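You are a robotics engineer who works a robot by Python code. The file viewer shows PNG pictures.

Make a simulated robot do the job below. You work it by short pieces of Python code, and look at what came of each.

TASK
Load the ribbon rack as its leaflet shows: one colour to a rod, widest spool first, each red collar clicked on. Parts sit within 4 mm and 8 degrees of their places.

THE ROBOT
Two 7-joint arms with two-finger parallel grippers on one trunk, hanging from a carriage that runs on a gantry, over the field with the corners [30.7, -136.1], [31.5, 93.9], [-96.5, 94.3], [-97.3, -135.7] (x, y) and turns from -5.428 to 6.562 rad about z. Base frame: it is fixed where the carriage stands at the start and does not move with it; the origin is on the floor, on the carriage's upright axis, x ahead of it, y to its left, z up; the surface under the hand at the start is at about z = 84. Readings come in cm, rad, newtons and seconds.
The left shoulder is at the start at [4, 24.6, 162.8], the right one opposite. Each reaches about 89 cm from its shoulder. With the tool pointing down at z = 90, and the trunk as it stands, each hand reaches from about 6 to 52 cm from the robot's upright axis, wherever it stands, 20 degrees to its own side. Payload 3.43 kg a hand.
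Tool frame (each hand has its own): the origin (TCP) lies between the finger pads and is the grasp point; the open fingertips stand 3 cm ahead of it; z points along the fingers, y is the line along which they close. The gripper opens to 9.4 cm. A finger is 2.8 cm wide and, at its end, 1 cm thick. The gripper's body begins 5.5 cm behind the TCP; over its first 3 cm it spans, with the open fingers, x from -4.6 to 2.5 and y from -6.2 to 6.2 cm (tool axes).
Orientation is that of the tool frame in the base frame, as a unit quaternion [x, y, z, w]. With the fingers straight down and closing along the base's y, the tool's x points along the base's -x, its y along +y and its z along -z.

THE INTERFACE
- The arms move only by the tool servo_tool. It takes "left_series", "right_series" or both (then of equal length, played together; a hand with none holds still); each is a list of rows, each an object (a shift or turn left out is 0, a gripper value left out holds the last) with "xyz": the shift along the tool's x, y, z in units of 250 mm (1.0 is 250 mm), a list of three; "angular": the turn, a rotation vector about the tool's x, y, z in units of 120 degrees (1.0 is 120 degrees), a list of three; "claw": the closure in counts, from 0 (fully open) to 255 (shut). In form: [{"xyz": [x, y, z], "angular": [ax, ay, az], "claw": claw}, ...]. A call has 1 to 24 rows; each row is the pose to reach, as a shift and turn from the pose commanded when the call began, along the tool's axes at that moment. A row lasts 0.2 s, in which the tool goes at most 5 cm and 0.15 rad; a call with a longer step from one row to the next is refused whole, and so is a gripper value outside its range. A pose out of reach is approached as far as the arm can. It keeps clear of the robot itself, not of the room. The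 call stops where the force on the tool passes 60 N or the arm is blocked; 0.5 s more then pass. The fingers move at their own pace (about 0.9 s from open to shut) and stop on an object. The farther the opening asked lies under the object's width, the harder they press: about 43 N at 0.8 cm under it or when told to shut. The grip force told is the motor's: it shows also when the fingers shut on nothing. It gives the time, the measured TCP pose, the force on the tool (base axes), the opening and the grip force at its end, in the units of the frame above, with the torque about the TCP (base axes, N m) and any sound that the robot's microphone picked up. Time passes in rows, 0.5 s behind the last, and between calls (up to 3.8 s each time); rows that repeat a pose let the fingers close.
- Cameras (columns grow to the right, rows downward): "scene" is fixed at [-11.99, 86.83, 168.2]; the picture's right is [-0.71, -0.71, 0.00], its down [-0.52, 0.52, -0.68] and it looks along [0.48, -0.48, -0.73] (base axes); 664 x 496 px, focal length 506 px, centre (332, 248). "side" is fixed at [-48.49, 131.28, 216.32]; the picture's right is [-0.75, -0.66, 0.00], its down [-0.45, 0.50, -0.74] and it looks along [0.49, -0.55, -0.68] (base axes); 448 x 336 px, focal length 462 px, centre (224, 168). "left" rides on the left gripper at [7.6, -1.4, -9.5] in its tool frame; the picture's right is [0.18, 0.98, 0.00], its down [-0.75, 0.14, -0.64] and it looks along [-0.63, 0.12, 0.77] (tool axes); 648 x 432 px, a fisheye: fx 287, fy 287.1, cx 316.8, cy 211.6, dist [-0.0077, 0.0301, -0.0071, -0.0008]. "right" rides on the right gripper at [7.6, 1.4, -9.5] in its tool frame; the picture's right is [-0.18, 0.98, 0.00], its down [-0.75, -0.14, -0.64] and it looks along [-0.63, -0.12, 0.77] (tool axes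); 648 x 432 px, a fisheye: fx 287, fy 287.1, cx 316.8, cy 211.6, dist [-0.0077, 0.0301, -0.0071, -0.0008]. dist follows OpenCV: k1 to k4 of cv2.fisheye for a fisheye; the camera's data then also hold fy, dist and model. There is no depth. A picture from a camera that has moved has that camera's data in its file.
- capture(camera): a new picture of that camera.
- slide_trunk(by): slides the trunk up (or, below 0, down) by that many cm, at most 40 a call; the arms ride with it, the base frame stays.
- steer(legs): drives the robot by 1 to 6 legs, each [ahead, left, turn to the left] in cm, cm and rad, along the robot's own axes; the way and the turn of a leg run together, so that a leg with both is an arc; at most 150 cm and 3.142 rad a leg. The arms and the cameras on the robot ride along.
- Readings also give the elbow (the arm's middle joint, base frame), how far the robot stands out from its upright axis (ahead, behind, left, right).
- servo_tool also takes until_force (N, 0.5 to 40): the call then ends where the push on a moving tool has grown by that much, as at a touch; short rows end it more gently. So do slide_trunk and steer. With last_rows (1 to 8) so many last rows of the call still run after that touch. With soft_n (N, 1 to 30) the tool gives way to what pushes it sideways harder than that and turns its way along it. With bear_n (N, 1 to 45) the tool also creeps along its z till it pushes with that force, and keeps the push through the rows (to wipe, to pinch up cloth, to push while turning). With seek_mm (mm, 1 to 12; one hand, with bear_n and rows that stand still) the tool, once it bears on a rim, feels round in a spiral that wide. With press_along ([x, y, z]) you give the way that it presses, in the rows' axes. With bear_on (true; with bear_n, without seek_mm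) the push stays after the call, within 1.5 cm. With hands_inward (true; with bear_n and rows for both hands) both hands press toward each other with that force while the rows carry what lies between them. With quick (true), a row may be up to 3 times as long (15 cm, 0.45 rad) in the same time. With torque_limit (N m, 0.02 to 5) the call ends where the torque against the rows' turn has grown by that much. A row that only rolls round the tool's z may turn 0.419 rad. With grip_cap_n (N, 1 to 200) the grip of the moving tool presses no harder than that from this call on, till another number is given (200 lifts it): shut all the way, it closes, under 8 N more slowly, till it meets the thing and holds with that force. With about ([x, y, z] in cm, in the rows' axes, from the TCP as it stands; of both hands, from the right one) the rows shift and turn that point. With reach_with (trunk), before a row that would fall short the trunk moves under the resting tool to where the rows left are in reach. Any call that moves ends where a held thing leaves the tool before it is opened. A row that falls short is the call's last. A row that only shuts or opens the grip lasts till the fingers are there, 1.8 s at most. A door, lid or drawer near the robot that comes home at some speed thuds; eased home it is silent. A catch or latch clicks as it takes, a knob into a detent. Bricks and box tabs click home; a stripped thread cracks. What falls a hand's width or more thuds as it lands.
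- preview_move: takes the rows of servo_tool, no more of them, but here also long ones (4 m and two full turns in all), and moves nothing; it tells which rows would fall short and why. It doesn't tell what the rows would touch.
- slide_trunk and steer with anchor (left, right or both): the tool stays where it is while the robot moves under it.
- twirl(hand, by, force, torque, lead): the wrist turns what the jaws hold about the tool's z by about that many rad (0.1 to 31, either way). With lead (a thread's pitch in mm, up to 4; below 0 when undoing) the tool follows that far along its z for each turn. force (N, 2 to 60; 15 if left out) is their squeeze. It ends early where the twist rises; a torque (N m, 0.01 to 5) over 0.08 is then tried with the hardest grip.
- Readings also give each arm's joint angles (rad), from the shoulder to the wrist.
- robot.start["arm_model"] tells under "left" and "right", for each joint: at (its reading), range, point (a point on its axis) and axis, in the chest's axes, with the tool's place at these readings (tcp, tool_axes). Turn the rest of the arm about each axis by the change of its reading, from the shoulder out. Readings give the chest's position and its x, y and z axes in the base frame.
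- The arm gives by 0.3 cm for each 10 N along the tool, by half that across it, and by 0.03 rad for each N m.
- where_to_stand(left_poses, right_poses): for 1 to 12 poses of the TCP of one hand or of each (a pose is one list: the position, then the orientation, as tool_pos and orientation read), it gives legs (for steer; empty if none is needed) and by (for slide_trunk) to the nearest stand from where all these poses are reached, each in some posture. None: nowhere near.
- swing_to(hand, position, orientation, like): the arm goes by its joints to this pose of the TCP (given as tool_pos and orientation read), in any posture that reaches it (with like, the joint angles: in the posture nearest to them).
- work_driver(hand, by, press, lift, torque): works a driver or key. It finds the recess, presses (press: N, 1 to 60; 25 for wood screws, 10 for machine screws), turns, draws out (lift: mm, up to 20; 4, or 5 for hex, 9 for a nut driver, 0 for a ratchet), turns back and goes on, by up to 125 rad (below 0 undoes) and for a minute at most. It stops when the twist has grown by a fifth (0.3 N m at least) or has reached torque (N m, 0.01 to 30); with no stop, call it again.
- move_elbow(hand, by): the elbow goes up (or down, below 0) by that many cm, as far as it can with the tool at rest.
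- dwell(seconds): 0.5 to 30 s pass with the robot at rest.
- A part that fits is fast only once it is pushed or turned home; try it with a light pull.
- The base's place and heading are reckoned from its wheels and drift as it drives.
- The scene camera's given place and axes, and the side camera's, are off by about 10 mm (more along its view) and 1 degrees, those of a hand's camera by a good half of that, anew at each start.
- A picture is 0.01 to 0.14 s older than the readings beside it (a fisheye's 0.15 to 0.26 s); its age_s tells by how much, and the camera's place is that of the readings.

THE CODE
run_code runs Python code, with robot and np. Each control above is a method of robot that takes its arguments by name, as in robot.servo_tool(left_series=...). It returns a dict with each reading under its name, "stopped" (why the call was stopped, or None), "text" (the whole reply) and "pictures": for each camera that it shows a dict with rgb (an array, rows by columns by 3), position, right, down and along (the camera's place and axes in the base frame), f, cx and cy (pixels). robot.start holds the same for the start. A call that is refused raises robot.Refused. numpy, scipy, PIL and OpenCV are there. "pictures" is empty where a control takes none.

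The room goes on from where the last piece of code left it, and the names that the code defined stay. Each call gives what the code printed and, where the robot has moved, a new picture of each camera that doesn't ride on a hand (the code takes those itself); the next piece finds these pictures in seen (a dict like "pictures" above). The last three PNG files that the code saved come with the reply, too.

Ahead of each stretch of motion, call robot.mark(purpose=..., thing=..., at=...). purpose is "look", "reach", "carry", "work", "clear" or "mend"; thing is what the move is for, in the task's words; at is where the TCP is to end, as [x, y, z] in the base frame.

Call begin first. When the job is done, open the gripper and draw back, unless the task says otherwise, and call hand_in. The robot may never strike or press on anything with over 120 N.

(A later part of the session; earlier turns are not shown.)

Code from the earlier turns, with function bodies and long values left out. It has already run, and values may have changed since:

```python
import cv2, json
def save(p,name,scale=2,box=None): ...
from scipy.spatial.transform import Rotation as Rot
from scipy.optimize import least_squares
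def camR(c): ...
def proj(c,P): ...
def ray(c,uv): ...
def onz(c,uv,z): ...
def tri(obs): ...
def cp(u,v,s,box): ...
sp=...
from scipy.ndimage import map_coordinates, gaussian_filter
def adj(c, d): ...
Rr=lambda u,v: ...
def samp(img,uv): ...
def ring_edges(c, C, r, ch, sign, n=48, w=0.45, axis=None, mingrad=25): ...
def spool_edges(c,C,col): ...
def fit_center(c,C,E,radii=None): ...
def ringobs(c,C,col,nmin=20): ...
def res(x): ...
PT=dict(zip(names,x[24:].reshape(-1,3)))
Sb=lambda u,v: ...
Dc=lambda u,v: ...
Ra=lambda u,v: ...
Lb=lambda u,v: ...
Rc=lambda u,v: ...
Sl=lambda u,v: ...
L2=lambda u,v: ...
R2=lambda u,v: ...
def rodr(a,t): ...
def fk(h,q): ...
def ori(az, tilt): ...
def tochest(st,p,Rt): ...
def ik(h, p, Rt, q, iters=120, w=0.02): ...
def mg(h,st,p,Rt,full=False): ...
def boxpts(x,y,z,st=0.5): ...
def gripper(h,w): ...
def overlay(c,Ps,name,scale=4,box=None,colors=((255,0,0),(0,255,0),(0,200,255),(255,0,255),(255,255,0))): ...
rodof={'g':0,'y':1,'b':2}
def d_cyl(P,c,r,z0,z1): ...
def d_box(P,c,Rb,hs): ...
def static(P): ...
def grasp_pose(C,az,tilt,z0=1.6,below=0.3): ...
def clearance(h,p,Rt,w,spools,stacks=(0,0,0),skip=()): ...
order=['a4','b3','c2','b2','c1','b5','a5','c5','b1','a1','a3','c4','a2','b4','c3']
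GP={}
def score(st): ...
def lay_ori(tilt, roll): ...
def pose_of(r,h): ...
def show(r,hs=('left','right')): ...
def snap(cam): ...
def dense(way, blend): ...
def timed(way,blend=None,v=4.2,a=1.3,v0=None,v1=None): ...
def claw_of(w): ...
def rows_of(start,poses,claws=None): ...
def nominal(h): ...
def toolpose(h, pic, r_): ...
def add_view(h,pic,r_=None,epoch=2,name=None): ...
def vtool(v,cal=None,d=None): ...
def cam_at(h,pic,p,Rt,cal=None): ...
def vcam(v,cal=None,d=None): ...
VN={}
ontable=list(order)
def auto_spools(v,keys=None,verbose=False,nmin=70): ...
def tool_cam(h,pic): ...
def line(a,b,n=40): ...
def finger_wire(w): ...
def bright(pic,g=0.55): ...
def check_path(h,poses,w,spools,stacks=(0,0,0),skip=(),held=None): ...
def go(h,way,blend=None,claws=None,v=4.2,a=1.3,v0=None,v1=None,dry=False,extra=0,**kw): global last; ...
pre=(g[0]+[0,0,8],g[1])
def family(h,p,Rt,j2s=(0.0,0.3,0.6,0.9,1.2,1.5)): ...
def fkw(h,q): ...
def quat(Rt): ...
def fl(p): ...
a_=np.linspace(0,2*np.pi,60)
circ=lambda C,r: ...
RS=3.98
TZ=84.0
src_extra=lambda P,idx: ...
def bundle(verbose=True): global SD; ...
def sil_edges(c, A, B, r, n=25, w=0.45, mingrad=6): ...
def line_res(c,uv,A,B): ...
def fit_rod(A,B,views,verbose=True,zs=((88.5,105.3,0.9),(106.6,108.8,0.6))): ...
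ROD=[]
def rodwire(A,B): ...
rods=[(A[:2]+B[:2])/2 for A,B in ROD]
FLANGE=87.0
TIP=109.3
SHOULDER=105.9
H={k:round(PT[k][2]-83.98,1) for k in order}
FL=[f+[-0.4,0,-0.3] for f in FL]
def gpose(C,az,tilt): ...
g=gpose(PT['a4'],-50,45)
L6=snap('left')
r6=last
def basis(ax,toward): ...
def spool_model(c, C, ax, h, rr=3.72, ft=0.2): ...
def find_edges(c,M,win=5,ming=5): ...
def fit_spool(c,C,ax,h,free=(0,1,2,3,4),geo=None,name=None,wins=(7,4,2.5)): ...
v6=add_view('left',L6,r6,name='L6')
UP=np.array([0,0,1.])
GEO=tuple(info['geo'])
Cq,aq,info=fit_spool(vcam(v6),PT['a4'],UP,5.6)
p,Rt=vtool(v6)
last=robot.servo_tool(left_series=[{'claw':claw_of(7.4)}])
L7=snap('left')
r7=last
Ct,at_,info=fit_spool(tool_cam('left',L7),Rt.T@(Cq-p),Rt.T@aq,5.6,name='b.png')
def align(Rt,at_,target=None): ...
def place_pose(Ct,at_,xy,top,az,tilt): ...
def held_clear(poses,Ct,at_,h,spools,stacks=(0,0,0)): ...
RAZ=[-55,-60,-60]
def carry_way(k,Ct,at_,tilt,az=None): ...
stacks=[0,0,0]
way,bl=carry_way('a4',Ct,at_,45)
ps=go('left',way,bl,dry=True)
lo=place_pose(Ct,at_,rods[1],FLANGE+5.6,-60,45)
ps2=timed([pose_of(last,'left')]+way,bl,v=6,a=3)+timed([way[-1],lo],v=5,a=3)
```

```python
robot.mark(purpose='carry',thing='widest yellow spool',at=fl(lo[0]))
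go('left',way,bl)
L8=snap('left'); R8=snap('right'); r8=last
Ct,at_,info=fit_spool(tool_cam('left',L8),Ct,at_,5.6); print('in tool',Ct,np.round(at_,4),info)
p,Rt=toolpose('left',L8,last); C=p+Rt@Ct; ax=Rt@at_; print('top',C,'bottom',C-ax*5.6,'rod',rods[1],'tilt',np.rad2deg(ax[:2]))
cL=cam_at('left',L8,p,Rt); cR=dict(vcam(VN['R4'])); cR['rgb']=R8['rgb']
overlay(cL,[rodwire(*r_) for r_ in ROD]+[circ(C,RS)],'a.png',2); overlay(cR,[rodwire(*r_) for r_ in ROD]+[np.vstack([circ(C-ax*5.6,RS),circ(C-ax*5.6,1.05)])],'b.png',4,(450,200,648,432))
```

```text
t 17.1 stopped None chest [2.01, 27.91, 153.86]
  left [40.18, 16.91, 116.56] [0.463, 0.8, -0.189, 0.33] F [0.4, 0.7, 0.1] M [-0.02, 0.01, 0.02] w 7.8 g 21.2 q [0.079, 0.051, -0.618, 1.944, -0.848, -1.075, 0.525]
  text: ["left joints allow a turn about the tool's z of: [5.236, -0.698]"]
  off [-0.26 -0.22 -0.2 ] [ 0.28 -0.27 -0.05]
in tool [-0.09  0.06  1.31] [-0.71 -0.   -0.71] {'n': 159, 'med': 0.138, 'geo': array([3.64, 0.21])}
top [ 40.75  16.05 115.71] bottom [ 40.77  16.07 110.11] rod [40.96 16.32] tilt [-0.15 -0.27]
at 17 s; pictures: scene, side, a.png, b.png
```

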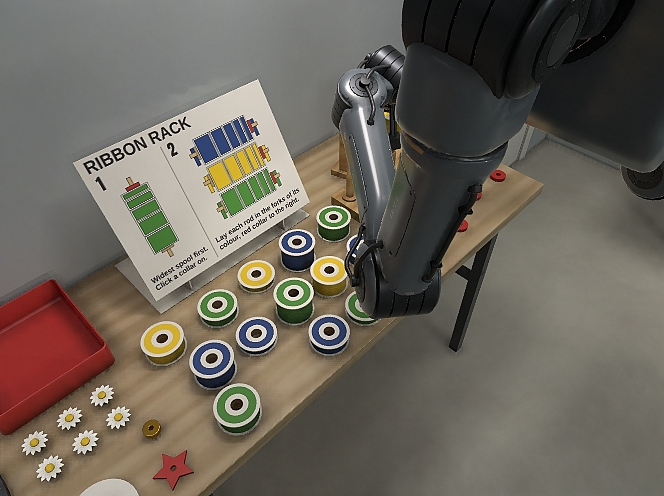

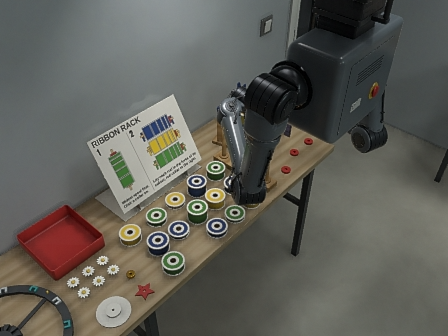

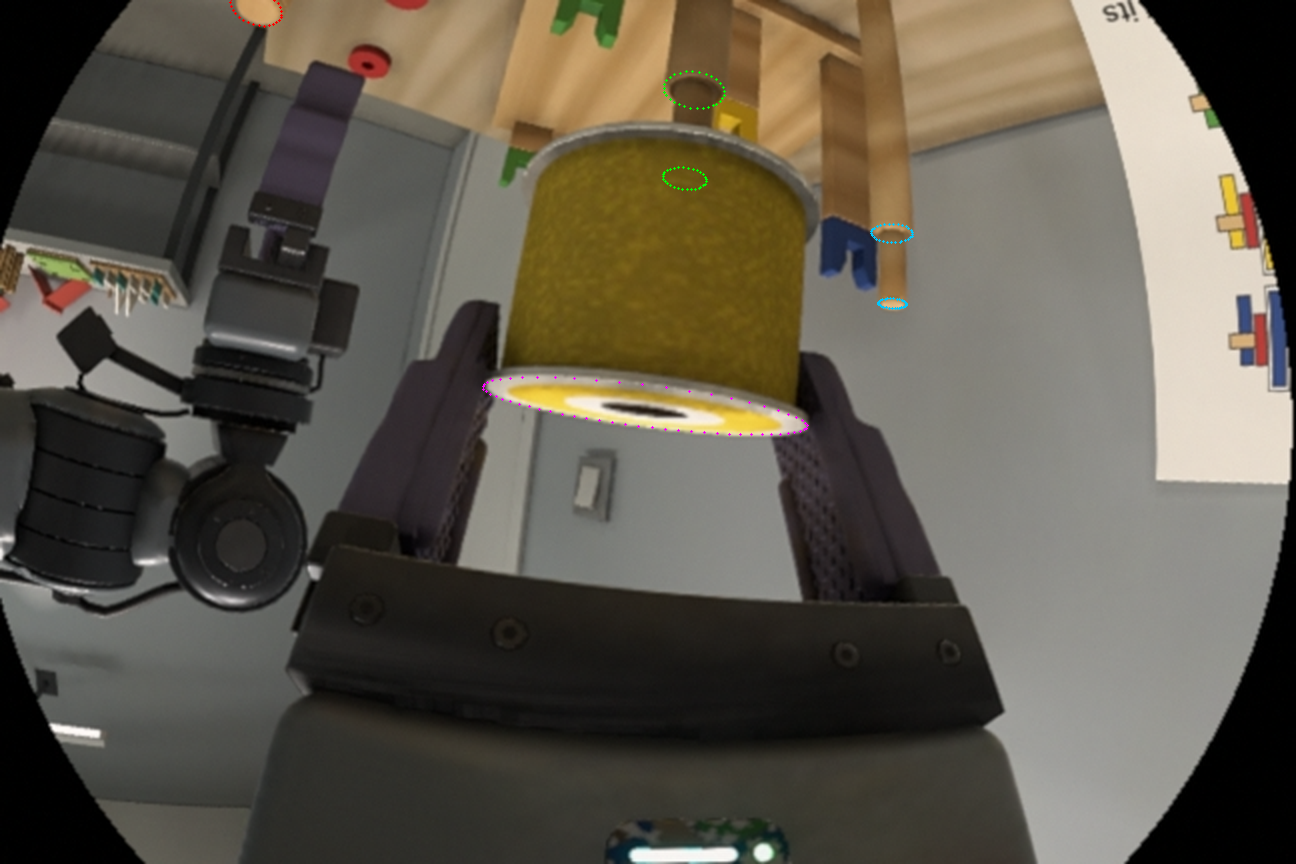

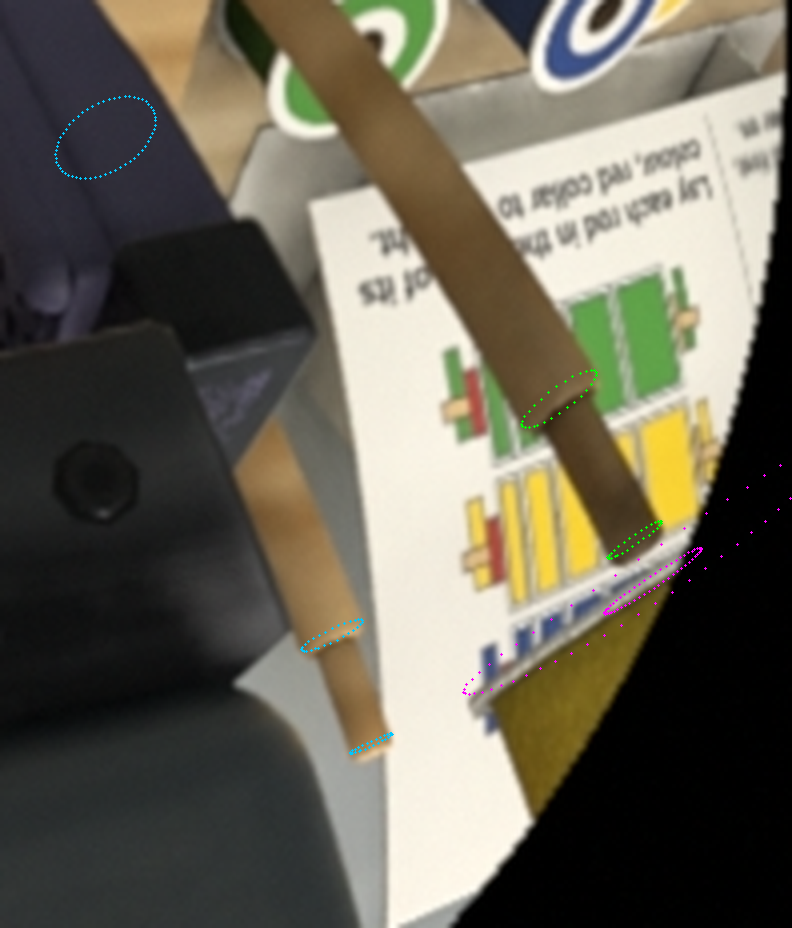

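```python
def comp(cmd,meas,tgt):
    p0,R0=cmd; pm,Rm=meas; return p0+R0@(Rm.T@(tgt[0]-pm)),R0@Rm.T@tgt[1]
def diff(a,b): return np.round(a[0]-b[0],2),np.round(np.rad2deg(Rot.from_matrix(a[1]@b[1].T).as_rotvec()),2)
c0=(np.array(fl(pre[0])),pre[1]); m0=(np.array([27.61,58.87,98.4]),Rot.from_quat([0.389,0.837,-0.162,0.349]).as_matrix())
c1=comp(c0,m0,g); print(diff(pose_of(r6,'left'),c1),diff(pose_of(r7,'left'),c1))
c2=comp(c1,pose_of(r7,'left'),way[-1]); print(diff(pose_of(r8,'left'),c2),diff(toolpose('left',L8,r8),c2))
CMD={'left':c2}
def rod_edges(c,stacks,mask=None,w=0.3):
    data=[]
    for i in range(3):
        zs=[(FLANGE+stacks[i]+1.0,SHOULDER-0.5,0.93),(SHOULDER+0.7,TIP-0.6,0.59)]
        for z0,z1,r in zs:
            if z1-z0<1: continue
            E=sil_edges(c,np.r_[rods[i],z0],np.r_[rods[i],z1],r,n=max(5,int((z1-z0)*3)),w=w)
            if mask is not None: 
                bad={e[0] for e in E if mask[int(round(e[2][1])),int(round(e[2][0]))]}; E=[e for e in E if e[0] not in bad]
            if len(E)>=4: data.append((i,r,np.array([e[1] for e in E]),np.array([e[2] for e in E])))
    return data
def hand_mask(h,pic,w,extra=None):
    c=tool_cam(h,pic); m=np.zeros(pic['rgb'].shape[:2],np.uint8); G_=gripper(h,w)
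    sets=[G_['fing'][G_['fing'][:,1]>0],G_['fing'][G_['fing'][:,1]<0],boxpts((-4.6,2.5),(-6.2,6.2),(-8.5,-5.5),1)]+([extra] if extra is not None else [])
    for P in sets: cv2.fillConvexPoly(m,cv2.convexHull(np.clip(proj(c,P),-2000,2000).astype(np.int32)),1)
    return cv2.dilate(m,np.ones((7,7),np.uint8))>0
def spool_pts(C,ax,h):
    e1,e2=basis(ax,np.array([0.1,1,0.2])); ring=RS*(np.outer(np.cos(a_),e1)+np.outer(np.sin(a_),e2)); return np.vstack([C+ring,C-ax*h+ring])
def refine_on_rods(h,pic,pose,stacks,mask,sp_=0.15,sr=0.002,verbose=True):
    d=np.zeros(6); mk=lambda d: cam_at(h,pic,pose[0]+d[:3],Rot.from_rotvec(d[3:]).as_matrix()@pose[1])
    for it in range(2):
        data=rod_edges(mk(d),stacks,mask,0.4 if it==0 else 0.28)
        if not data: return pose,None
        def f(d):
            c=mk(d); return np.concatenate([(line_res(c,uv,np.r_[rods[i],87],np.r_[rods[i],109])-s_*r)/0.025/np.sqrt(max(1,len(s_)/8)) for i,r,s_,uv in data]+[d/np.array([sp_]*3+[sr]*3)])
        s=least_squares(f,d,loss='soft_l1'); d=s.x
    sd=np.sqrt(np.diag(np.linalg.inv(s.jac.T@s.jac)))
    if verbose: print('  rods say',np.round(d[:3],2),np.round(np.rad2deg(d[3:]),2),'sd',np.round(sd[:2],2),[(i,len(s_),round(float(np.median(line_res(mk(d),uv,np.r_[rods[i],87],np.r_[rods[i],109])-s_*r)),2)) for i,r,s_,uv in data])
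    return (pose[0]+d[:3],Rot.from_rotvec(d[3:]).as_matrix()@pose[1]),sd
mask=hand_mask('left',L8,7.8,spool_pts(Ct,at_,5.6))
tp=toolpose('left',L8,r8); tp2,sd=refine_on_rods('left',L8,tp,stacks,mask)
C=tp2[0]+tp2[1]@Ct; ax=tp2[1]@at_; print('top',C,'bottom',C-ax*5.6,'rod',rods[1],'tilt',np.rad2deg(ax[:2]))
overlay(cam_at('left',L8,*tp2),[rodwire(*r_) for r_ in ROD],'a.png',4,(100,0,480,170))
```

```text
(array([0.02, 0.06, 0.09]), array([-0.12, -0.08,  0.34])) (array([0.05, 0.09, 0.11]), array([-0.14,  0.04,  0.18]))
(array([-0.05, -0.02, -0.  ]), array([ 0.14, -0.23,  0.14])) (array([-0.02, -0.07,  0.01]), array([ 0.16, -0.15,  0.03]))
  rods say [-0.04  0.04  0.  ] [-0.04  0.04  0.06] sd [0.04 0.05] [(1, 14, 0.0), (2, 80, 0.01), (2, 12, 0.0)]
top [ 40.71  16.08 115.71] bottom [ 40.72  16.11 110.11] rod [40.96 16.32] tilt [-0.11 -0.23]
at 17 s; pictures: a.png
```

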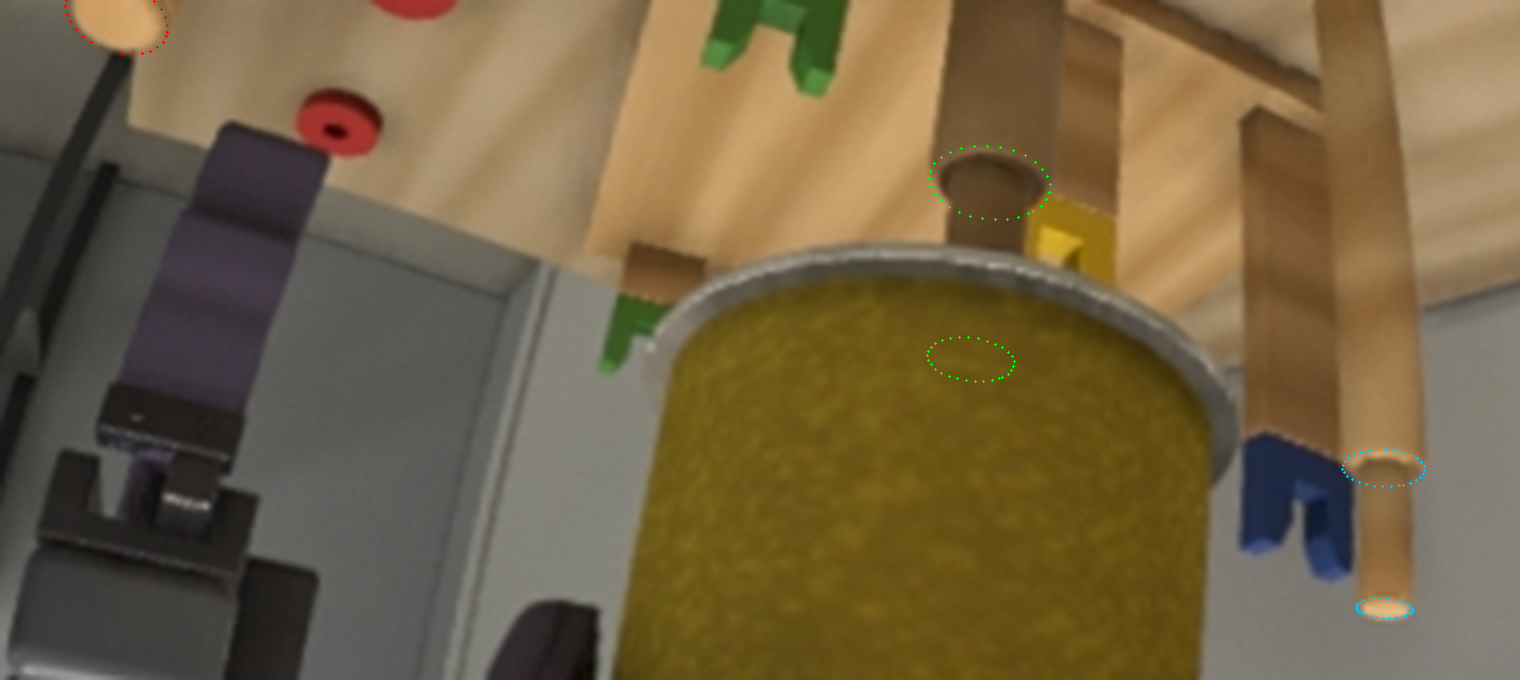

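```python
def go(h,way,blend=None,claws=None,v=4.2,a=1.3,v0=None,v1=None,dry=False,extra=0,ps=None,quiet=False,**kw):
    global last
    cur=CMD[h]; ps=list(ps) if ps is not None else timed([cur]+list(way),blend,v,a,v0,v1); ps+= [ps[-1]]*extra
    cl={(i if i>=0 else len(ps)+i):c for i,c in (claws or {}).items()}
    rows=rows_of(cur,ps,cl)
    if dry:
        t=robot.preview_move(**{h+'_series':rows[:24]})['text']
        if not quiet or 'every row is in reach' not in t: print(len(rows),'rows;',t)
        return ps,('every row is in reach' in t and len(rows)<=24)
    assert len(rows)<=24,len(rows)
    last=robot.servo_tool(**{h+'_series':rows},**kw); m=pose_of(last,h); dd=diff(m,ps[-1])
    ex=[l for l in last['text'].split('\n') if not any(l.startswith(k) for k in ('left','right','time_s','trunk travel','robot x','stands out','chest '))]
    print('t',last['time_s'],h,last[h+'_tool_pos'],'off',*dd,'F',last[h+'_contact_force'],'w',last[h+'_width'],'g',last[h+'_grasp_force'],'q',np.round(last[h+'_joint angles'],2),'z',last['chest position'][2],last['stopped'] or '',ex or '')
    if last['stopped'] or np.abs(dd[0]).max()>0.5: CMD[h]=m; last['bad']=True
    else: CMD[h]=ps[-1]
    return last
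def unbias(tgt,actual,cmd,k=1.0):
    # aim so that the actual pose (not the commanded) lands on tgt
    dR=Rot.from_matrix(actual[1]@cmd[1].T).as_rotvec()*k
    return tgt[0]-k*(actual[0]-cmd[0]),Rot.from_rotvec(-dR).as_matrix()@tgt[1]
def thread_poses(Ct,at_,i,h,base,actual,az,tilt,gap=0.1):
    top_now=(actual[0]+actual[1]@Ct)[2]
    A=unbias(place_pose(Ct,at_,rods[i],min(top_now,TIP+h+0.3),az,tilt),actual,CMD['left'])
    B=unbias(place_pose(Ct,at_,rods[i],FLANGE+base+h+gap,az,tilt),actual,CMD['left'])
    return A,B
A,B=thread_poses(Ct,at_,1,5.6,0,tp2,-60,45); print(A[0],B[0],diff(A,CMD['left']))
ps=[A]+timed([A,B],v=2.0,a=1.0); _,ok=go('left',None,ps=ps,dry=True); print(check_path('left',ps,7.8,ontable))
assert ok
go('left',None,ps=ps,until_force=5)
L9=snap('left'); R9=snap('right'); r9=last
Ct2,at2,info=fit_spool(tool_cam('left',L9),Ct,at_,5.6); print('in tool',Ct2,np.round(at2,4),info)
save(L9,'a.png',2); save(R9,'b.png',3,(420,0,648,300))
```

```text
[ 40.49  17.17 116.05] [40.49 17.17 93.55] (array([ 0.25,  0.24, -0.51]), array([-0.23,  0.11,  0.1 ]))
15 rows; every row is in reach
[(0.7, 'rod1', 8), (0.7, 'rod1', 9), (0.7, 'rod1', 10)]
t 27.1 left [40.5, 17.26, 93.71] off [0.01 0.09 0.16] [ 0.09  0.12 -0.01] F [-0.3, -0.1, 0.6] w 7.8 g 20.0 q [ 0.1   0.11 -0.83  1.3  -0.3  -0.48  0.1 ] z 153.86 stopped in row 15 (left hand): the force on the tool changed by as much as was asked; the commanded pose now lies on the row's line, as far along as the tool got ["stopped in row 15 (left hand): the force on the tool changed by as much as was asked; the commanded pose now lies on the row's line, as far along as the tool got"]
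in tool [-0.09  0.06  1.31] [-0.71 -0.   -0.71] {'n': 151, 'med': 0.156, 'geo': array([3.64, 0.21])}
at 27 s; pictures: scene, side, a.png, b.png
```

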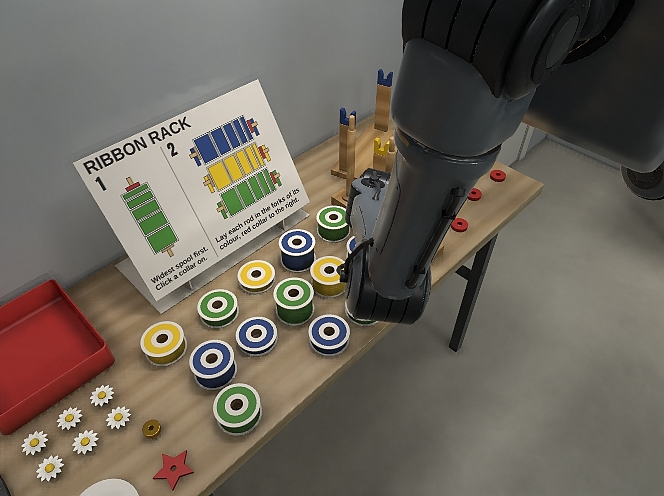

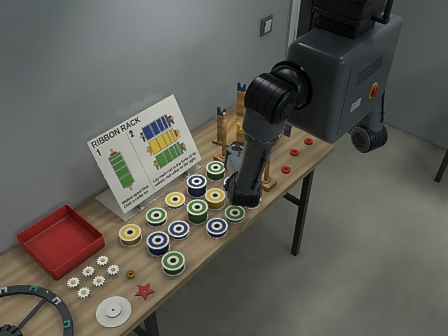

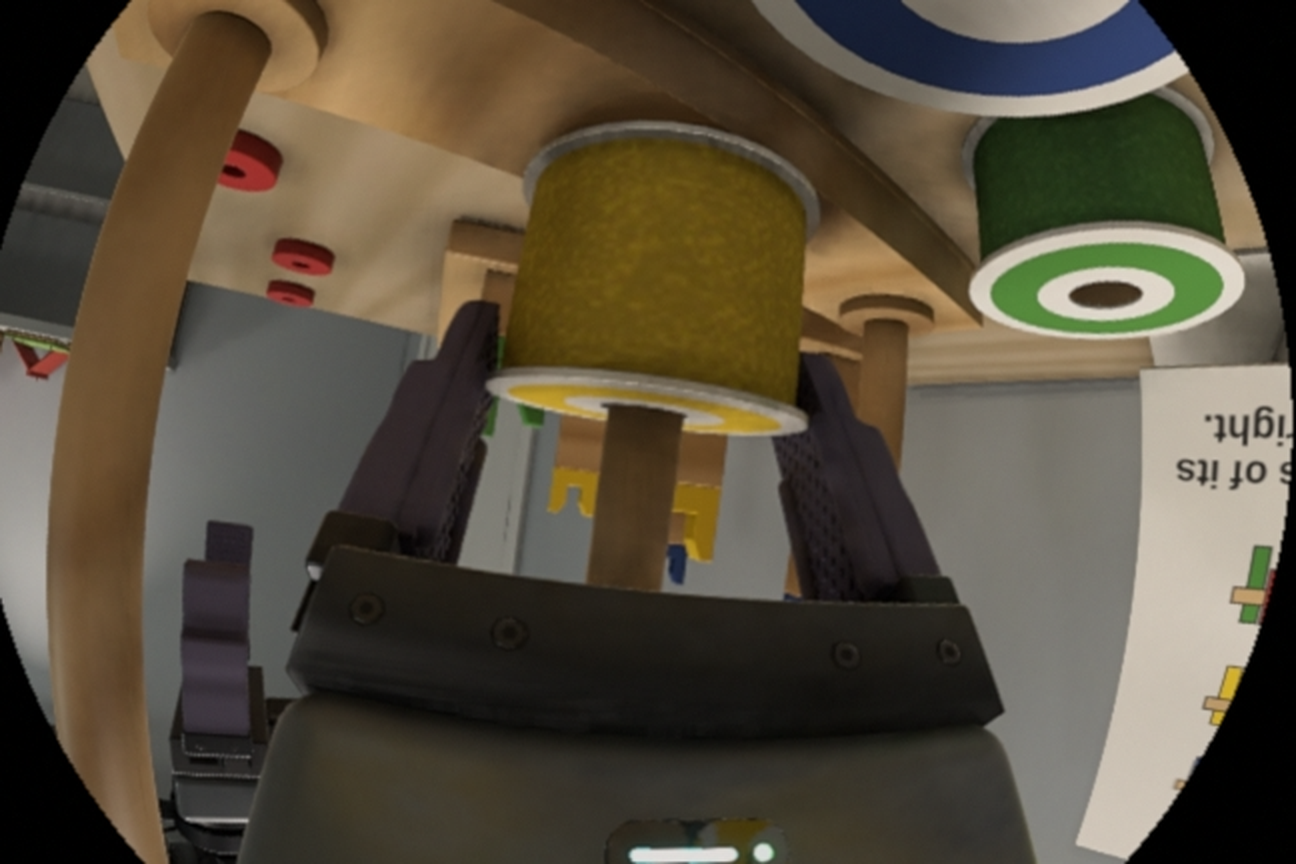

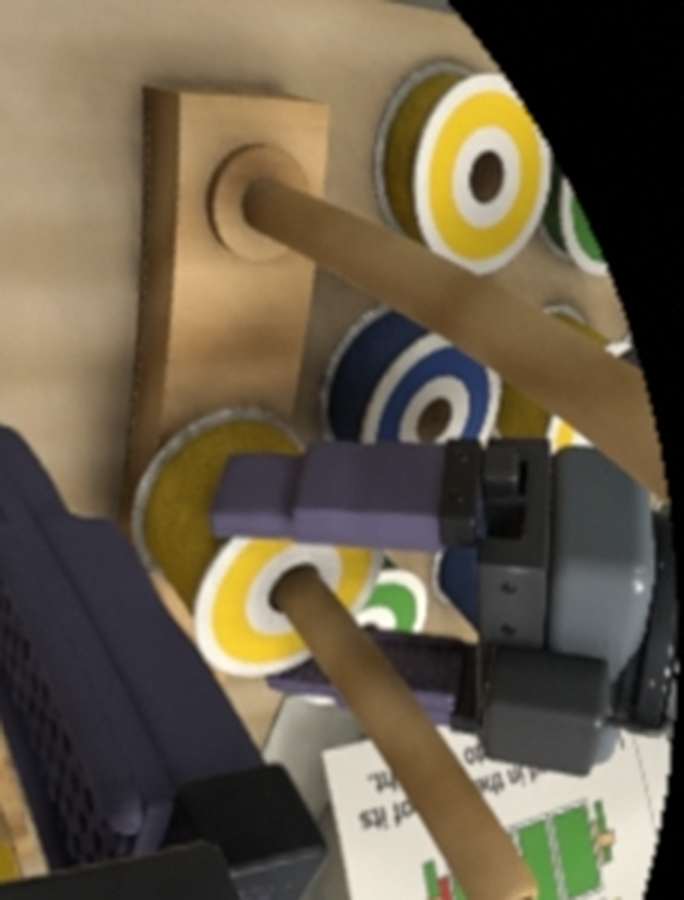

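```python
CMD['left']=(np.r_[B[0][:2],93.68],B[1]); FLANGE=87.2; stacks=[0,5.6,0]
NAME={k:'%s %s spool'%(['widest','second widest','third widest','fourth widest','narrowest'][n//3],{'g':'green','y':'yellow','b':'blue'}[sp[k][0]]) for n,k in enumerate(order)}
def plan_reach(k,az=None,tilt=None,back=7.0,hi=7.5):
    az=GP[k][0] if az is None else az; tilt=GP[k][1] if tilt is None else tilt
    g=gpose(PT[k],az,tilt); cur=CMD['left']; zt=cur[1][:,2]; hd=-zt[:2]/np.linalg.norm(zt[:2])
    rise=max(1.5,min(5,g[0][2]+hi+2-cur[0][2]))
    w1=(cur[0]+np.r_[hd*back,rise],cur[1]); w2=(g[0]+[0,0,hi],g[1])
    ps=[cur]+timed([cur,w1,w2,g],[3.5,4.5],v=4.2,a=1.3)
    return g,ps+[g]
def do_reach(k,dry=False,**kw):
    g,ps=plan_reach(k,**kw); cl={0:0,-1:claw_of(7.4)}
    _,ok=go('left',None,ps=ps,claws=cl,dry=True,quiet=True); cp_=check_path('left',ps,9.4,[s_ for s_ in ontable if s_!=k],stacks,skip=('table',))
    own=min(clearance('left',p,Rt,9.4,[k],skip=list(static(np.zeros((1,3)))))[0] for p,Rt in ps[-8:])
    print(k,'rows',len(ps),'ok',ok,'clear',cp_,'own %.2f'%own)
    if dry: return ps
    assert ok and cp_[0][0]>=0.55 and own>0.5
    robot.mark(purpose='reach',thing=NAME[k],at=fl(g[0]))
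    go('left',None,ps=ps,claws=cl); assert not last.get('bad') and 7.6<last['left_width']<8.0
    pic=snap('left'); Ct,at_=g[1].T@(PT[k]-g[0]),g[1].T@UP
    C2,a2,info=fit_spool(tool_cam('left',pic),Ct,at_,H[k]); print('  in tool',np.round(C2-Ct,2),'tilt',np.round(np.rad2deg(g[1]@a2)[:2],2),info['n'],info['med'])
    global HELD; HELD=dict(k=k,Ct=C2,at=a2,tilt=kw.get('tilt') or GP[k][1],pic=pic); return pic
ps=do_reach('b3',dry=True); print(np.array([p for p,_ in ps]))
```

```text
b3 rows 15 ok True clear [(0.7, 'stack1', 0), (0.7, 'stack1', 1), (1.1, 'stack1', 2)] own 0.72
[[40.49 17.17 93.68]
 [40.1  17.84 94.23]
 [39.2  19.43 95.53]
 [37.85 22.02 97.49]
 [37.09 25.92 98.57]
 [37.14 30.1  98.48]
 [37.22 34.28 98.36]
 [37.29 38.45 98.24]
 [37.36 42.63 98.12]
 [37.43 46.64 97.55]
 [37.46 48.57 95.  ]
 [37.47 48.74 92.59]
 [37.47 48.74 91.07]
 [37.47 48.74 90.44]
 [37.47 48.74 90.44]]
at 27 s; pictures: scene, side
```

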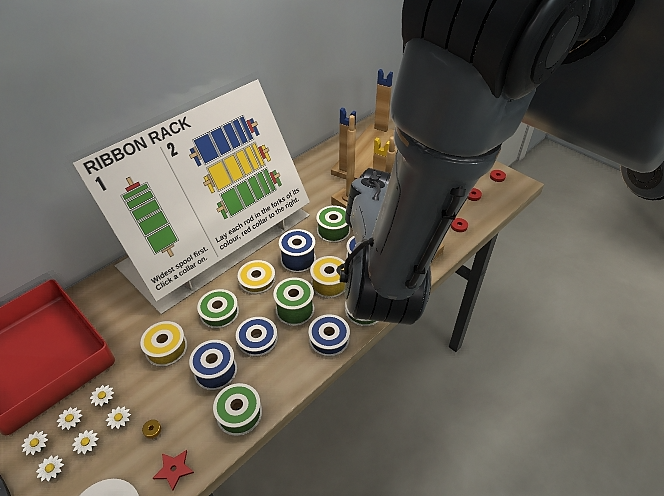

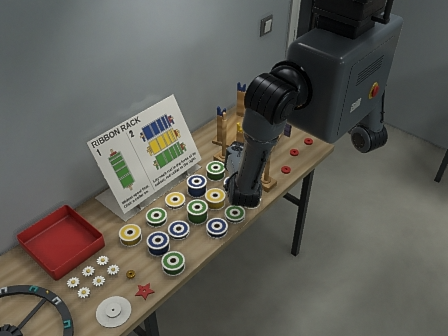

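```python
def plan_reach(k,az=None,tilt=None,back=7.0,hi=9.0):
    az=GP[k][0] if az is None else az; tilt=GP[k][1] if tilt is None else tilt
    g=gpose(PT[k],az,tilt); cur=CMD['left']; zt=cur[1][:,2]; hd=-zt[:2]/np.linalg.norm(zt[:2])
    rise=max(1.5,min(5.5,g[0][2]+hi+2-cur[0][2]))
    w1=(cur[0]+np.r_[hd*back,rise],cur[1]); w2=(g[0]+[0,0,hi],g[1])
    return g,timed([cur,w1,w2,g],[3.5,4.0],v=4.2,a=1.2)+[g]
def release(k):
    global last
    robot.mark(purpose='clear',thing=NAME[k],at=fl(CMD['left'][0]))
    last=robot.servo_tool(left_series=[{'claw':0}]); assert last['left_width']>9.2 and not last['stopped'],last['text']
def do_reach(k,dry=False,prev=None,**kw):
    g,ps=plan_reach(k,**kw); cl={-1:claw_of(7.4)}
    _,ok=go('left',None,ps=ps,claws=cl,dry=True,quiet=True); cp_=check_path('left',ps,9.4,[s_ for s_ in ontable if s_!=k],stacks,skip=('table',))
    own=min(clearance('left',p,Rt,9.4,[k],skip=list(static(np.zeros((1,3)))))[0] for p,Rt in ps[-8:])
    print(k,'rows',len(ps),'ok',ok,'clear',cp_,'own %.2f'%own)
    if dry: return ps
    assert ok and cp_[0][0]>=0.55 and own>0.5
    if prev: release(prev)
    robot.mark(purpose='reach',thing=NAME[k],at=fl(g[0]))
    go('left',None,ps=ps,claws=cl); assert not last.get('bad') and 7.6<last['left_width']<8.0
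    pic=snap('left'); Ct,at_=g[1].T@(PT[k]-g[0]),g[1].T@UP
    C2,a2,info=fit_spool(tool_cam('left',pic),Ct,at_,H[k]); print('  in tool',np.round(C2-Ct,2),'tilt',np.round(np.rad2deg(g[1]@a2)[:2],2),info['n'],info['med'])
    global HELD; HELD=dict(k=k,Ct=C2,at=a2,tilt=kw.get('tilt') or GP[k][1],pic=pic); ontable.remove(k); return pic
pic=do_reach('b3',prev='a4'); save(pic,'a.png',2)
def plan_carry(az=None,lift=8.0):
    k,Ct,at_,tilt=HELD['k'],HELD['Ct'],HELD['at'],HELD['tilt']
    i=rodof[sp[k][0]]; az=RAZ[i] if az is None else az; cur=CMD['left']; HELD['az']=az
    hov=place_pose(Ct,at_,rods[i],TIP+1.0+H[k],az,tilt)
    d=cur[0][:2]-hov[0][:2]; dist=np.linalg.norm(d); d/=dist
    way=[(cur[0]+[0,0,lift],cur[1]),(hov[0]+np.r_[d*min(10,dist),1.4],hov[1]),hov]
    ps=timed([cur]+way,[4,4.5]); lo=place_pose(Ct,at_,rods[i],FLANGE+stacks[i]+H[k],az,tilt)
    _,ok=go('left',None,ps=ps,dry=True,quiet=True)
    ps2=timed([cur]+way,[4,4.5],v=6,a=3)+timed([hov,lo],v=5,a=3); t=robot.preview_move(left_series=rows_of(cur,ps2)[:24])['text']
    c1=check_path('left',ps,7.8,ontable,stacks,skip=('table',)); c2=held_clear(ps,Ct,at_,H[k],ontable,stacks)
    print('carry rows',len(ps),ok,t,c1,c2); return ps,lo,ok and 'every row' in t and c1[0][0]>0.6 and c2[0][0]>0.6
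ps,lo,ok=plan_carry()
```

```text
b3 rows 15 ok True clear [(0.7, 'stack1', 0), (0.9, 'stack1', 1), (2.3, 'a3', 13)] own 0.72
t 31.8 left [37.6, 48.79, 90.55] off [0.13 0.05 0.11] [-0.09  0.08 -0.12] F [0.5, 0.1, 0.6] w 7.88 g 25.4 q [-0.15  0.66 -0.52  1.46 -0.5  -0.06  0.21] z 153.87  
  in tool [0.03 0.05 0.09] tilt [ 1.11 -1.6 ] 152 0.475
carry rows 15 True every row is in reach [(2.9, 'b2', 0), (4.4, 'b2', 1), (4.8, 'rod0', 12)] [(0.8, 'rod0', 13), (0.8, 'rod0', 14), (1.0, 'rod0', 12)]
at 32 s; pictures: scene, side, a.png
```

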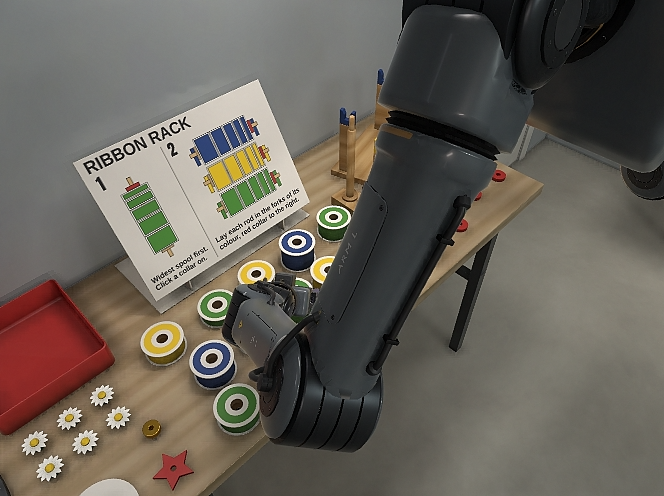

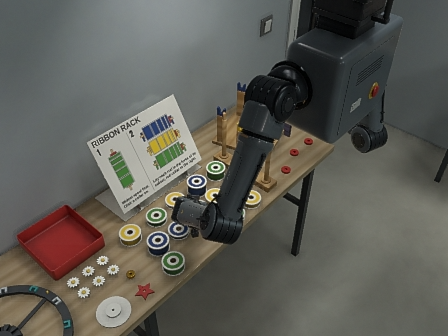

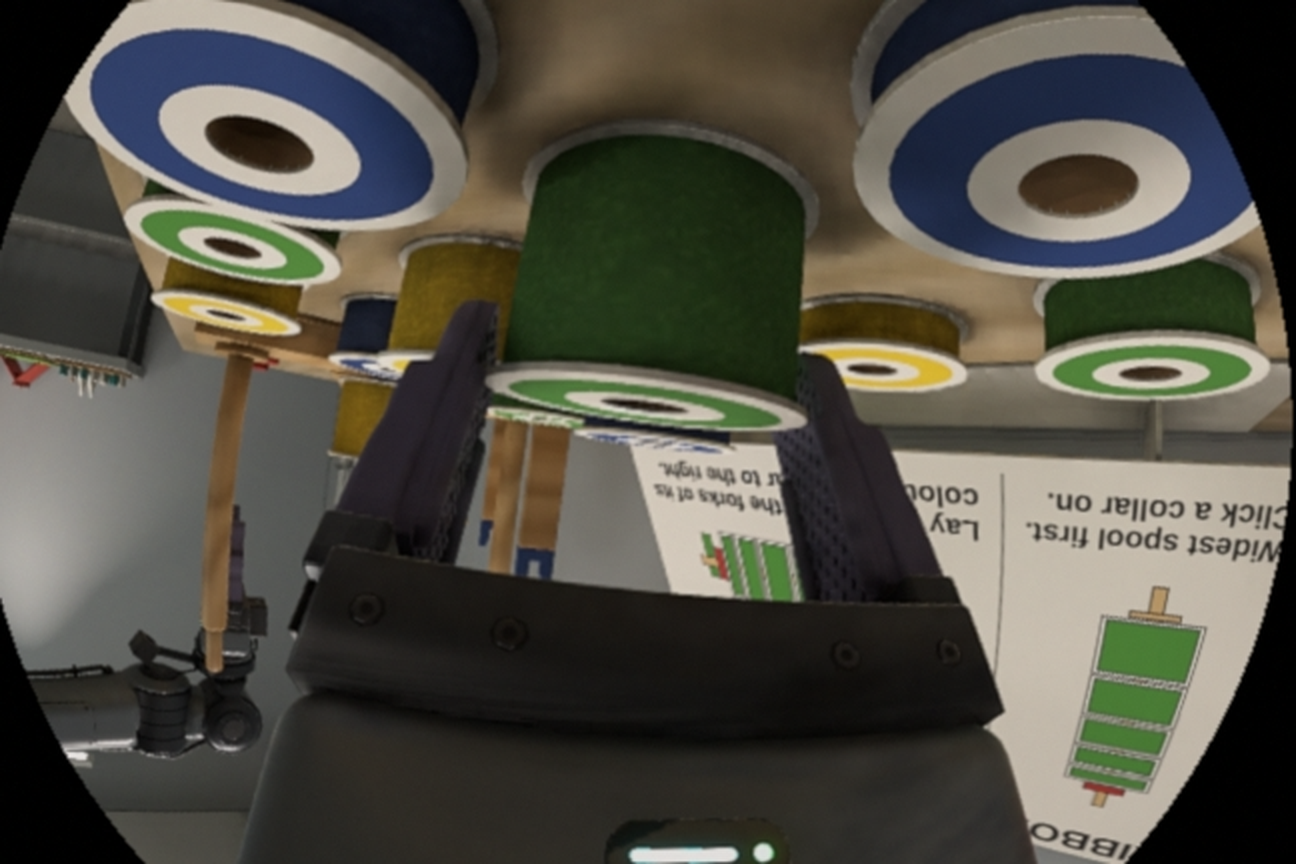

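```python
g=CMD['left']; Ct,at_=g[1].T@(PT['b3']-g[0]),g[1].T@UP
pic=snap('left')
for geo_free in ((0,1,2,3,4),(0,1,2,3,4,5,6)):
    C2,a2,info=fit_spool(tool_cam('left',pic),Ct,at_,5.6,free=geo_free,name='a.png' if len(geo_free)==5 else 'b.png'); print(np.round(C2-Ct,2),np.round(np.rad2deg(g[1]@a2)[:2],2),info)
```

```text
[0.02 0.05 0.1 ] [ 1.14 -1.59] {'n': 151, 'med': 0.481, 'geo': array([3.64, 0.21])}
[-0.14  0.1   0.38] [-0.22  0.03] {'n': 164, 'med': 0.155, 'geo': array([3.74, 0.05])}
at 32 s; pictures: a.png, b.png
```

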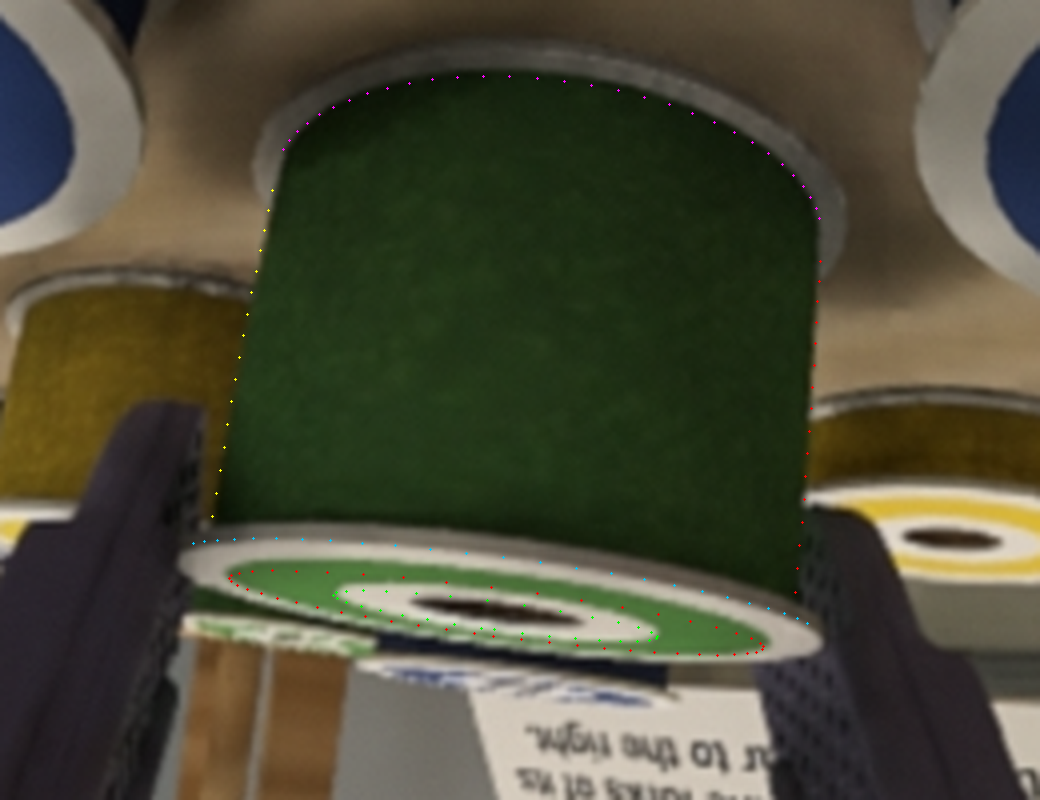

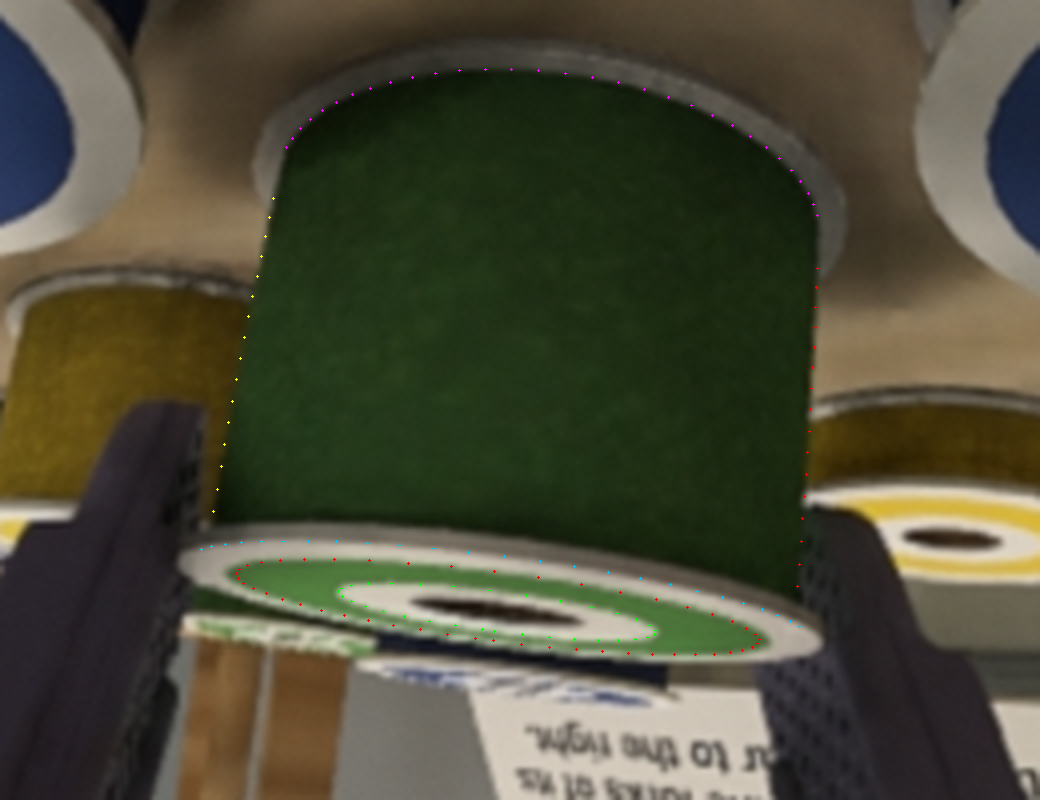

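```python
def find_edges(c,M,win=5,ming=4):
    img=c['rgb'].astype(float); out=[]
    for nm_,Pq,Po,Pt in M:
        uv=proj(c,Pq); t=proj(c,Pt)-uv; n=np.c_[-t[:,1],t[:,0]]; n/=np.linalg.norm(n,axis=1)[:,None]; n*=np.sign(((proj(c,Po)-uv)*n).sum(1))[:,None]
        w_=win if not nm_.startswith('ring') else min(win,3.5)
        u=np.arange(-w_-1,w_+1.01,0.25); ok=np.zeros(len(uv),bool); E=uv.copy()
        for i in range(len(uv)):
            q=uv[i]+np.outer(u,n[i])
            if q.min()<1 or q[:,0].max()>img.shape[1]-2 or q[:,1].max()>img.shape[0]-2: continue
            v_=gaussian_filter(samp(img,q),(2,0))
            if nm_.startswith('sil'): gr=np.linalg.norm(np.gradient(v_,axis=0),axis=1)*4
            else: gr=np.gradient(v_.min(1))*4
            j=4+int(np.argmax(gr[4:-4]))
            if nm_ in ('top','bot'):
                pk=[m for m in range(4,len(u)-4) if gr[m]>=gr[m-1] and gr[m]>=gr[m+1] and gr[m]>max(ming,0.3*gr[j])]
                if pk: j=pk[0]
            if gr[j]<ming or gr[j]<gr[j-1] or gr[j]<gr[j+1]: continue
            f=0.5*(gr[j-1]-gr[j+1])/min(gr[j-1]-2*gr[j]+gr[j+1],-1e-6); E[i]=q[j]+f*0.25*n[i]; ok[i]=True
        out.append((ok,E,n))
    return out
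for geo_free in ((0,1,2,3,4,5,6),(0,1,2,3,4)):
    C2,a2,info=fit_spool(tool_cam('left',pic),Ct,at_,5.6,free=geo_free,name='a.png' if len(geo_free)==5 else None); print(np.round(C2-Ct,2),np.round(np.rad2deg(g[1]@a2)[:2],2),info)
HELD.update(Ct=C2,at=a2)
print(fit_spool(tool_cam('left',L8),Ct,at_,5.6), fit_spool(tool_cam('left',L8),Ct,at_,5.6,free=range(7)))
```

```text
[0.13 0.05 0.04] [-0.03 -0.13] {'n': 164, 'med': 0.136, 'geo': array([3.62, 0.22])}
[0.1  0.05 0.07] [-0.08 -0.07] {'n': 164, 'med': 0.146, 'geo': array([3.64, 0.21])}
(array([-0.09,  0.06,  1.31]), array([-0.71, -0.  , -0.71]), {'n': 161, 'med': 0.142, 'geo': array([3.64, 0.21])}) (array([-0.06,  0.05,  1.27]), array([-0.71, -0.  , -0.71]), {'n': 161, 'med': 0.109, 'geo': array([3.62, 0.22])})
at 32 s; pictures: a.png
```

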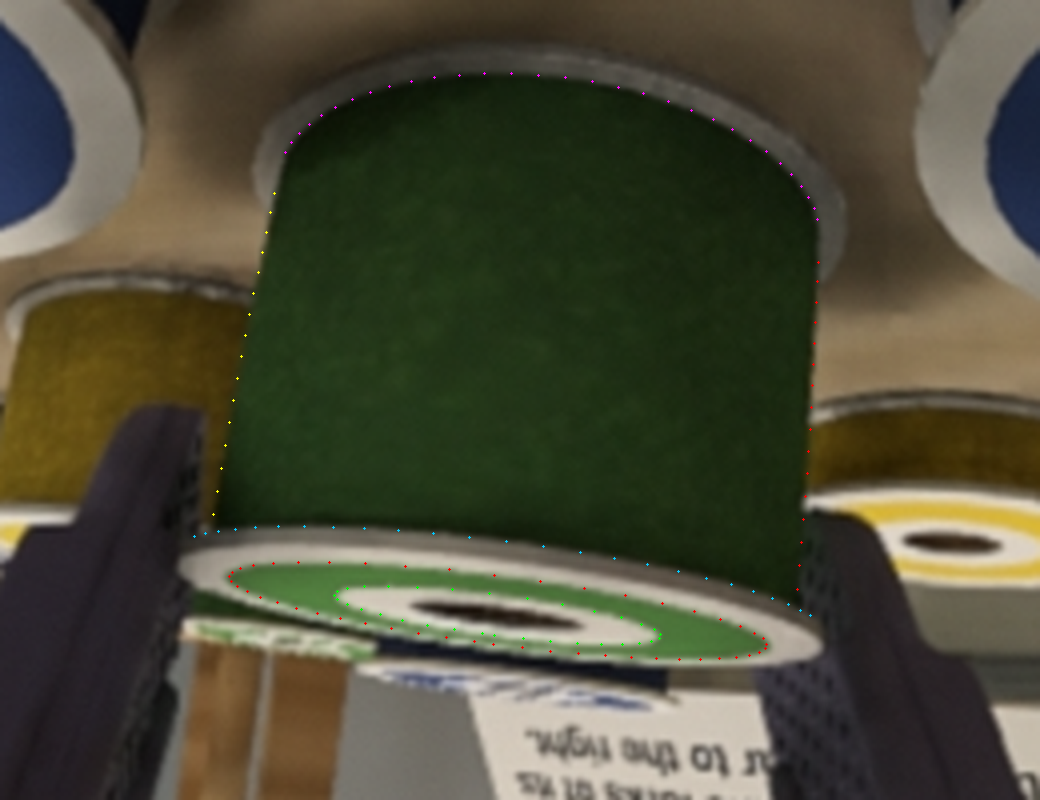

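```python
GEO=(3.63,0.215)
def do_carry(**kw):
    ps,lo,ok=plan_carry(**kw); assert ok; k=HELD['k']; i=rodof[sp[k][0]]
    robot.mark(purpose='carry',thing=NAME[k],at=fl(lo[0]))
    go('left',None,ps=ps); assert not last.get('bad')
    return lineup()
def lineup(name='a.png'):
    k=HELD['k']; i=rodof[sp[k][0]]
    pic=snap('left'); Ct,at_,info=fit_spool(tool_cam('left',pic),HELD['Ct'],HELD['at'],H[k])
    print('  slip',np.round(Ct-HELD['Ct'],2),np.round(np.rad2deg(at_-HELD['at']),2),info['n'],info['med']); HELD.update(Ct=Ct,at=at_,fit=info['med'])
    tp=toolpose('left',pic,last); mask=hand_mask('left',pic,7.8,spool_pts(Ct,at_,H[k]))
    tp2,sd=refine_on_rods('left',pic,tp,stacks,mask,sp_=0.1)
    C=tp2[0]+tp2[1]@Ct; ax=tp2[1]@at_; bt=C-ax*H[k]; print('  bottom-rod',np.round(bt[:2]-rods[i],2),'gap',round(bt[2]-TIP,2),'tilt',np.round(np.rad2deg(ax[:2]),2),'vs cmd',*diff(tp2,CMD['left']))
    HELD.update(actual=tp2,corr=np.linalg.norm(tp2[0]-tp[0]),pic=pic)
    overlay(cam_at('left',pic,*tp2),[rodwire(*r_) for r_ in ROD]+[circ(C,RS)],name,2)
def do_thread(f=5):
    k=HELD['k']; i=rodof[sp[k][0]]; assert HELD['fit']<0.3 and HELD['corr']<0.25
    A,B=thread_poses(HELD['Ct'],HELD['at'],i,H[k],stacks[i],HELD['actual'],HELD['az'],HELD['tilt'],gap=0.05)
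    ps=[A]+timed([A,B],v=2.0,a=1.0); _,ok=go('left',None,ps=ps,dry=True,quiet=True); st_=list(stacks); st_[i]=0
    cp_=check_path('left',ps[::3]+ps[-1:],7.8,ontable,st_); assert ok and cp_[0][0]>0.4,cp_
    go('left',None,ps=ps,until_force=f); m=pose_of(last,'left'); left=m[0][2]-(HELD['actual'][0][2]-HELD_z0())-B[0][2]
    if last['stopped']: CMD['left']=(np.r_[B[0][:2],m[0][2]],B[1])
    print('  left to go %.2f'%left,cp_[0]); HELD['B']=B; HELD['left']=left
    pic=snap('left'); Ct,at_,info=fit_spool(tool_cam('left',pic),HELD['Ct'],HELD['at'],H[k]); print('  slip',np.round(Ct-HELD['Ct'],2),np.round(np.rad2deg(at_-HELD['at']),2),info['n'],info['med'])
    assert left<0.45,'not seated'
    stacks[i]+=H[k]; return pic
def HELD_z0(): return HELD['actual'][0][2]
do_carry()
```

```text
carry rows 15 True every row is in reach [(2.9, 'b2', 0), (4.4, 'b2', 1), (4.8, 'rod0', 12)] [(0.8, 'rod0', 13), (0.8, 'rod0', 14), (1.0, 'rod0', 12)]
t 35.3 left [28.84, 17.24, 117.01] off [0.01 0.03 0.12] [ 0.07  0.07 -0.24] F [-1.3, 0.4, -0.7] w 7.88 g 25.3 q [ 0.09  0.35 -1.19  2.21  0.05 -1.16  0.28] z 153.86  
  slip [ 0.01 -0.   -0.01] [-0.01  0.03  0.01] 166 0.123
  rods say [-0.01 -0.17 -0.  ] [ 0.08 -0.03  0.32] sd [0.04 0.04] [(0, 16, 0.0), (0, 4, -0.01), (1, 68, -0.0), (1, 10, 0.0), (2, 102, -0.0), (2, 12, 0.01)]
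  bottom-rod [-0.02 -0.18] gap 1.14 tilt [ 0.   -0.16] vs cmd [-0.01 -0.21  0.14] [ 0.16 -0.03  0.13]
at 35 s; pictures: scene, side, a.png
```

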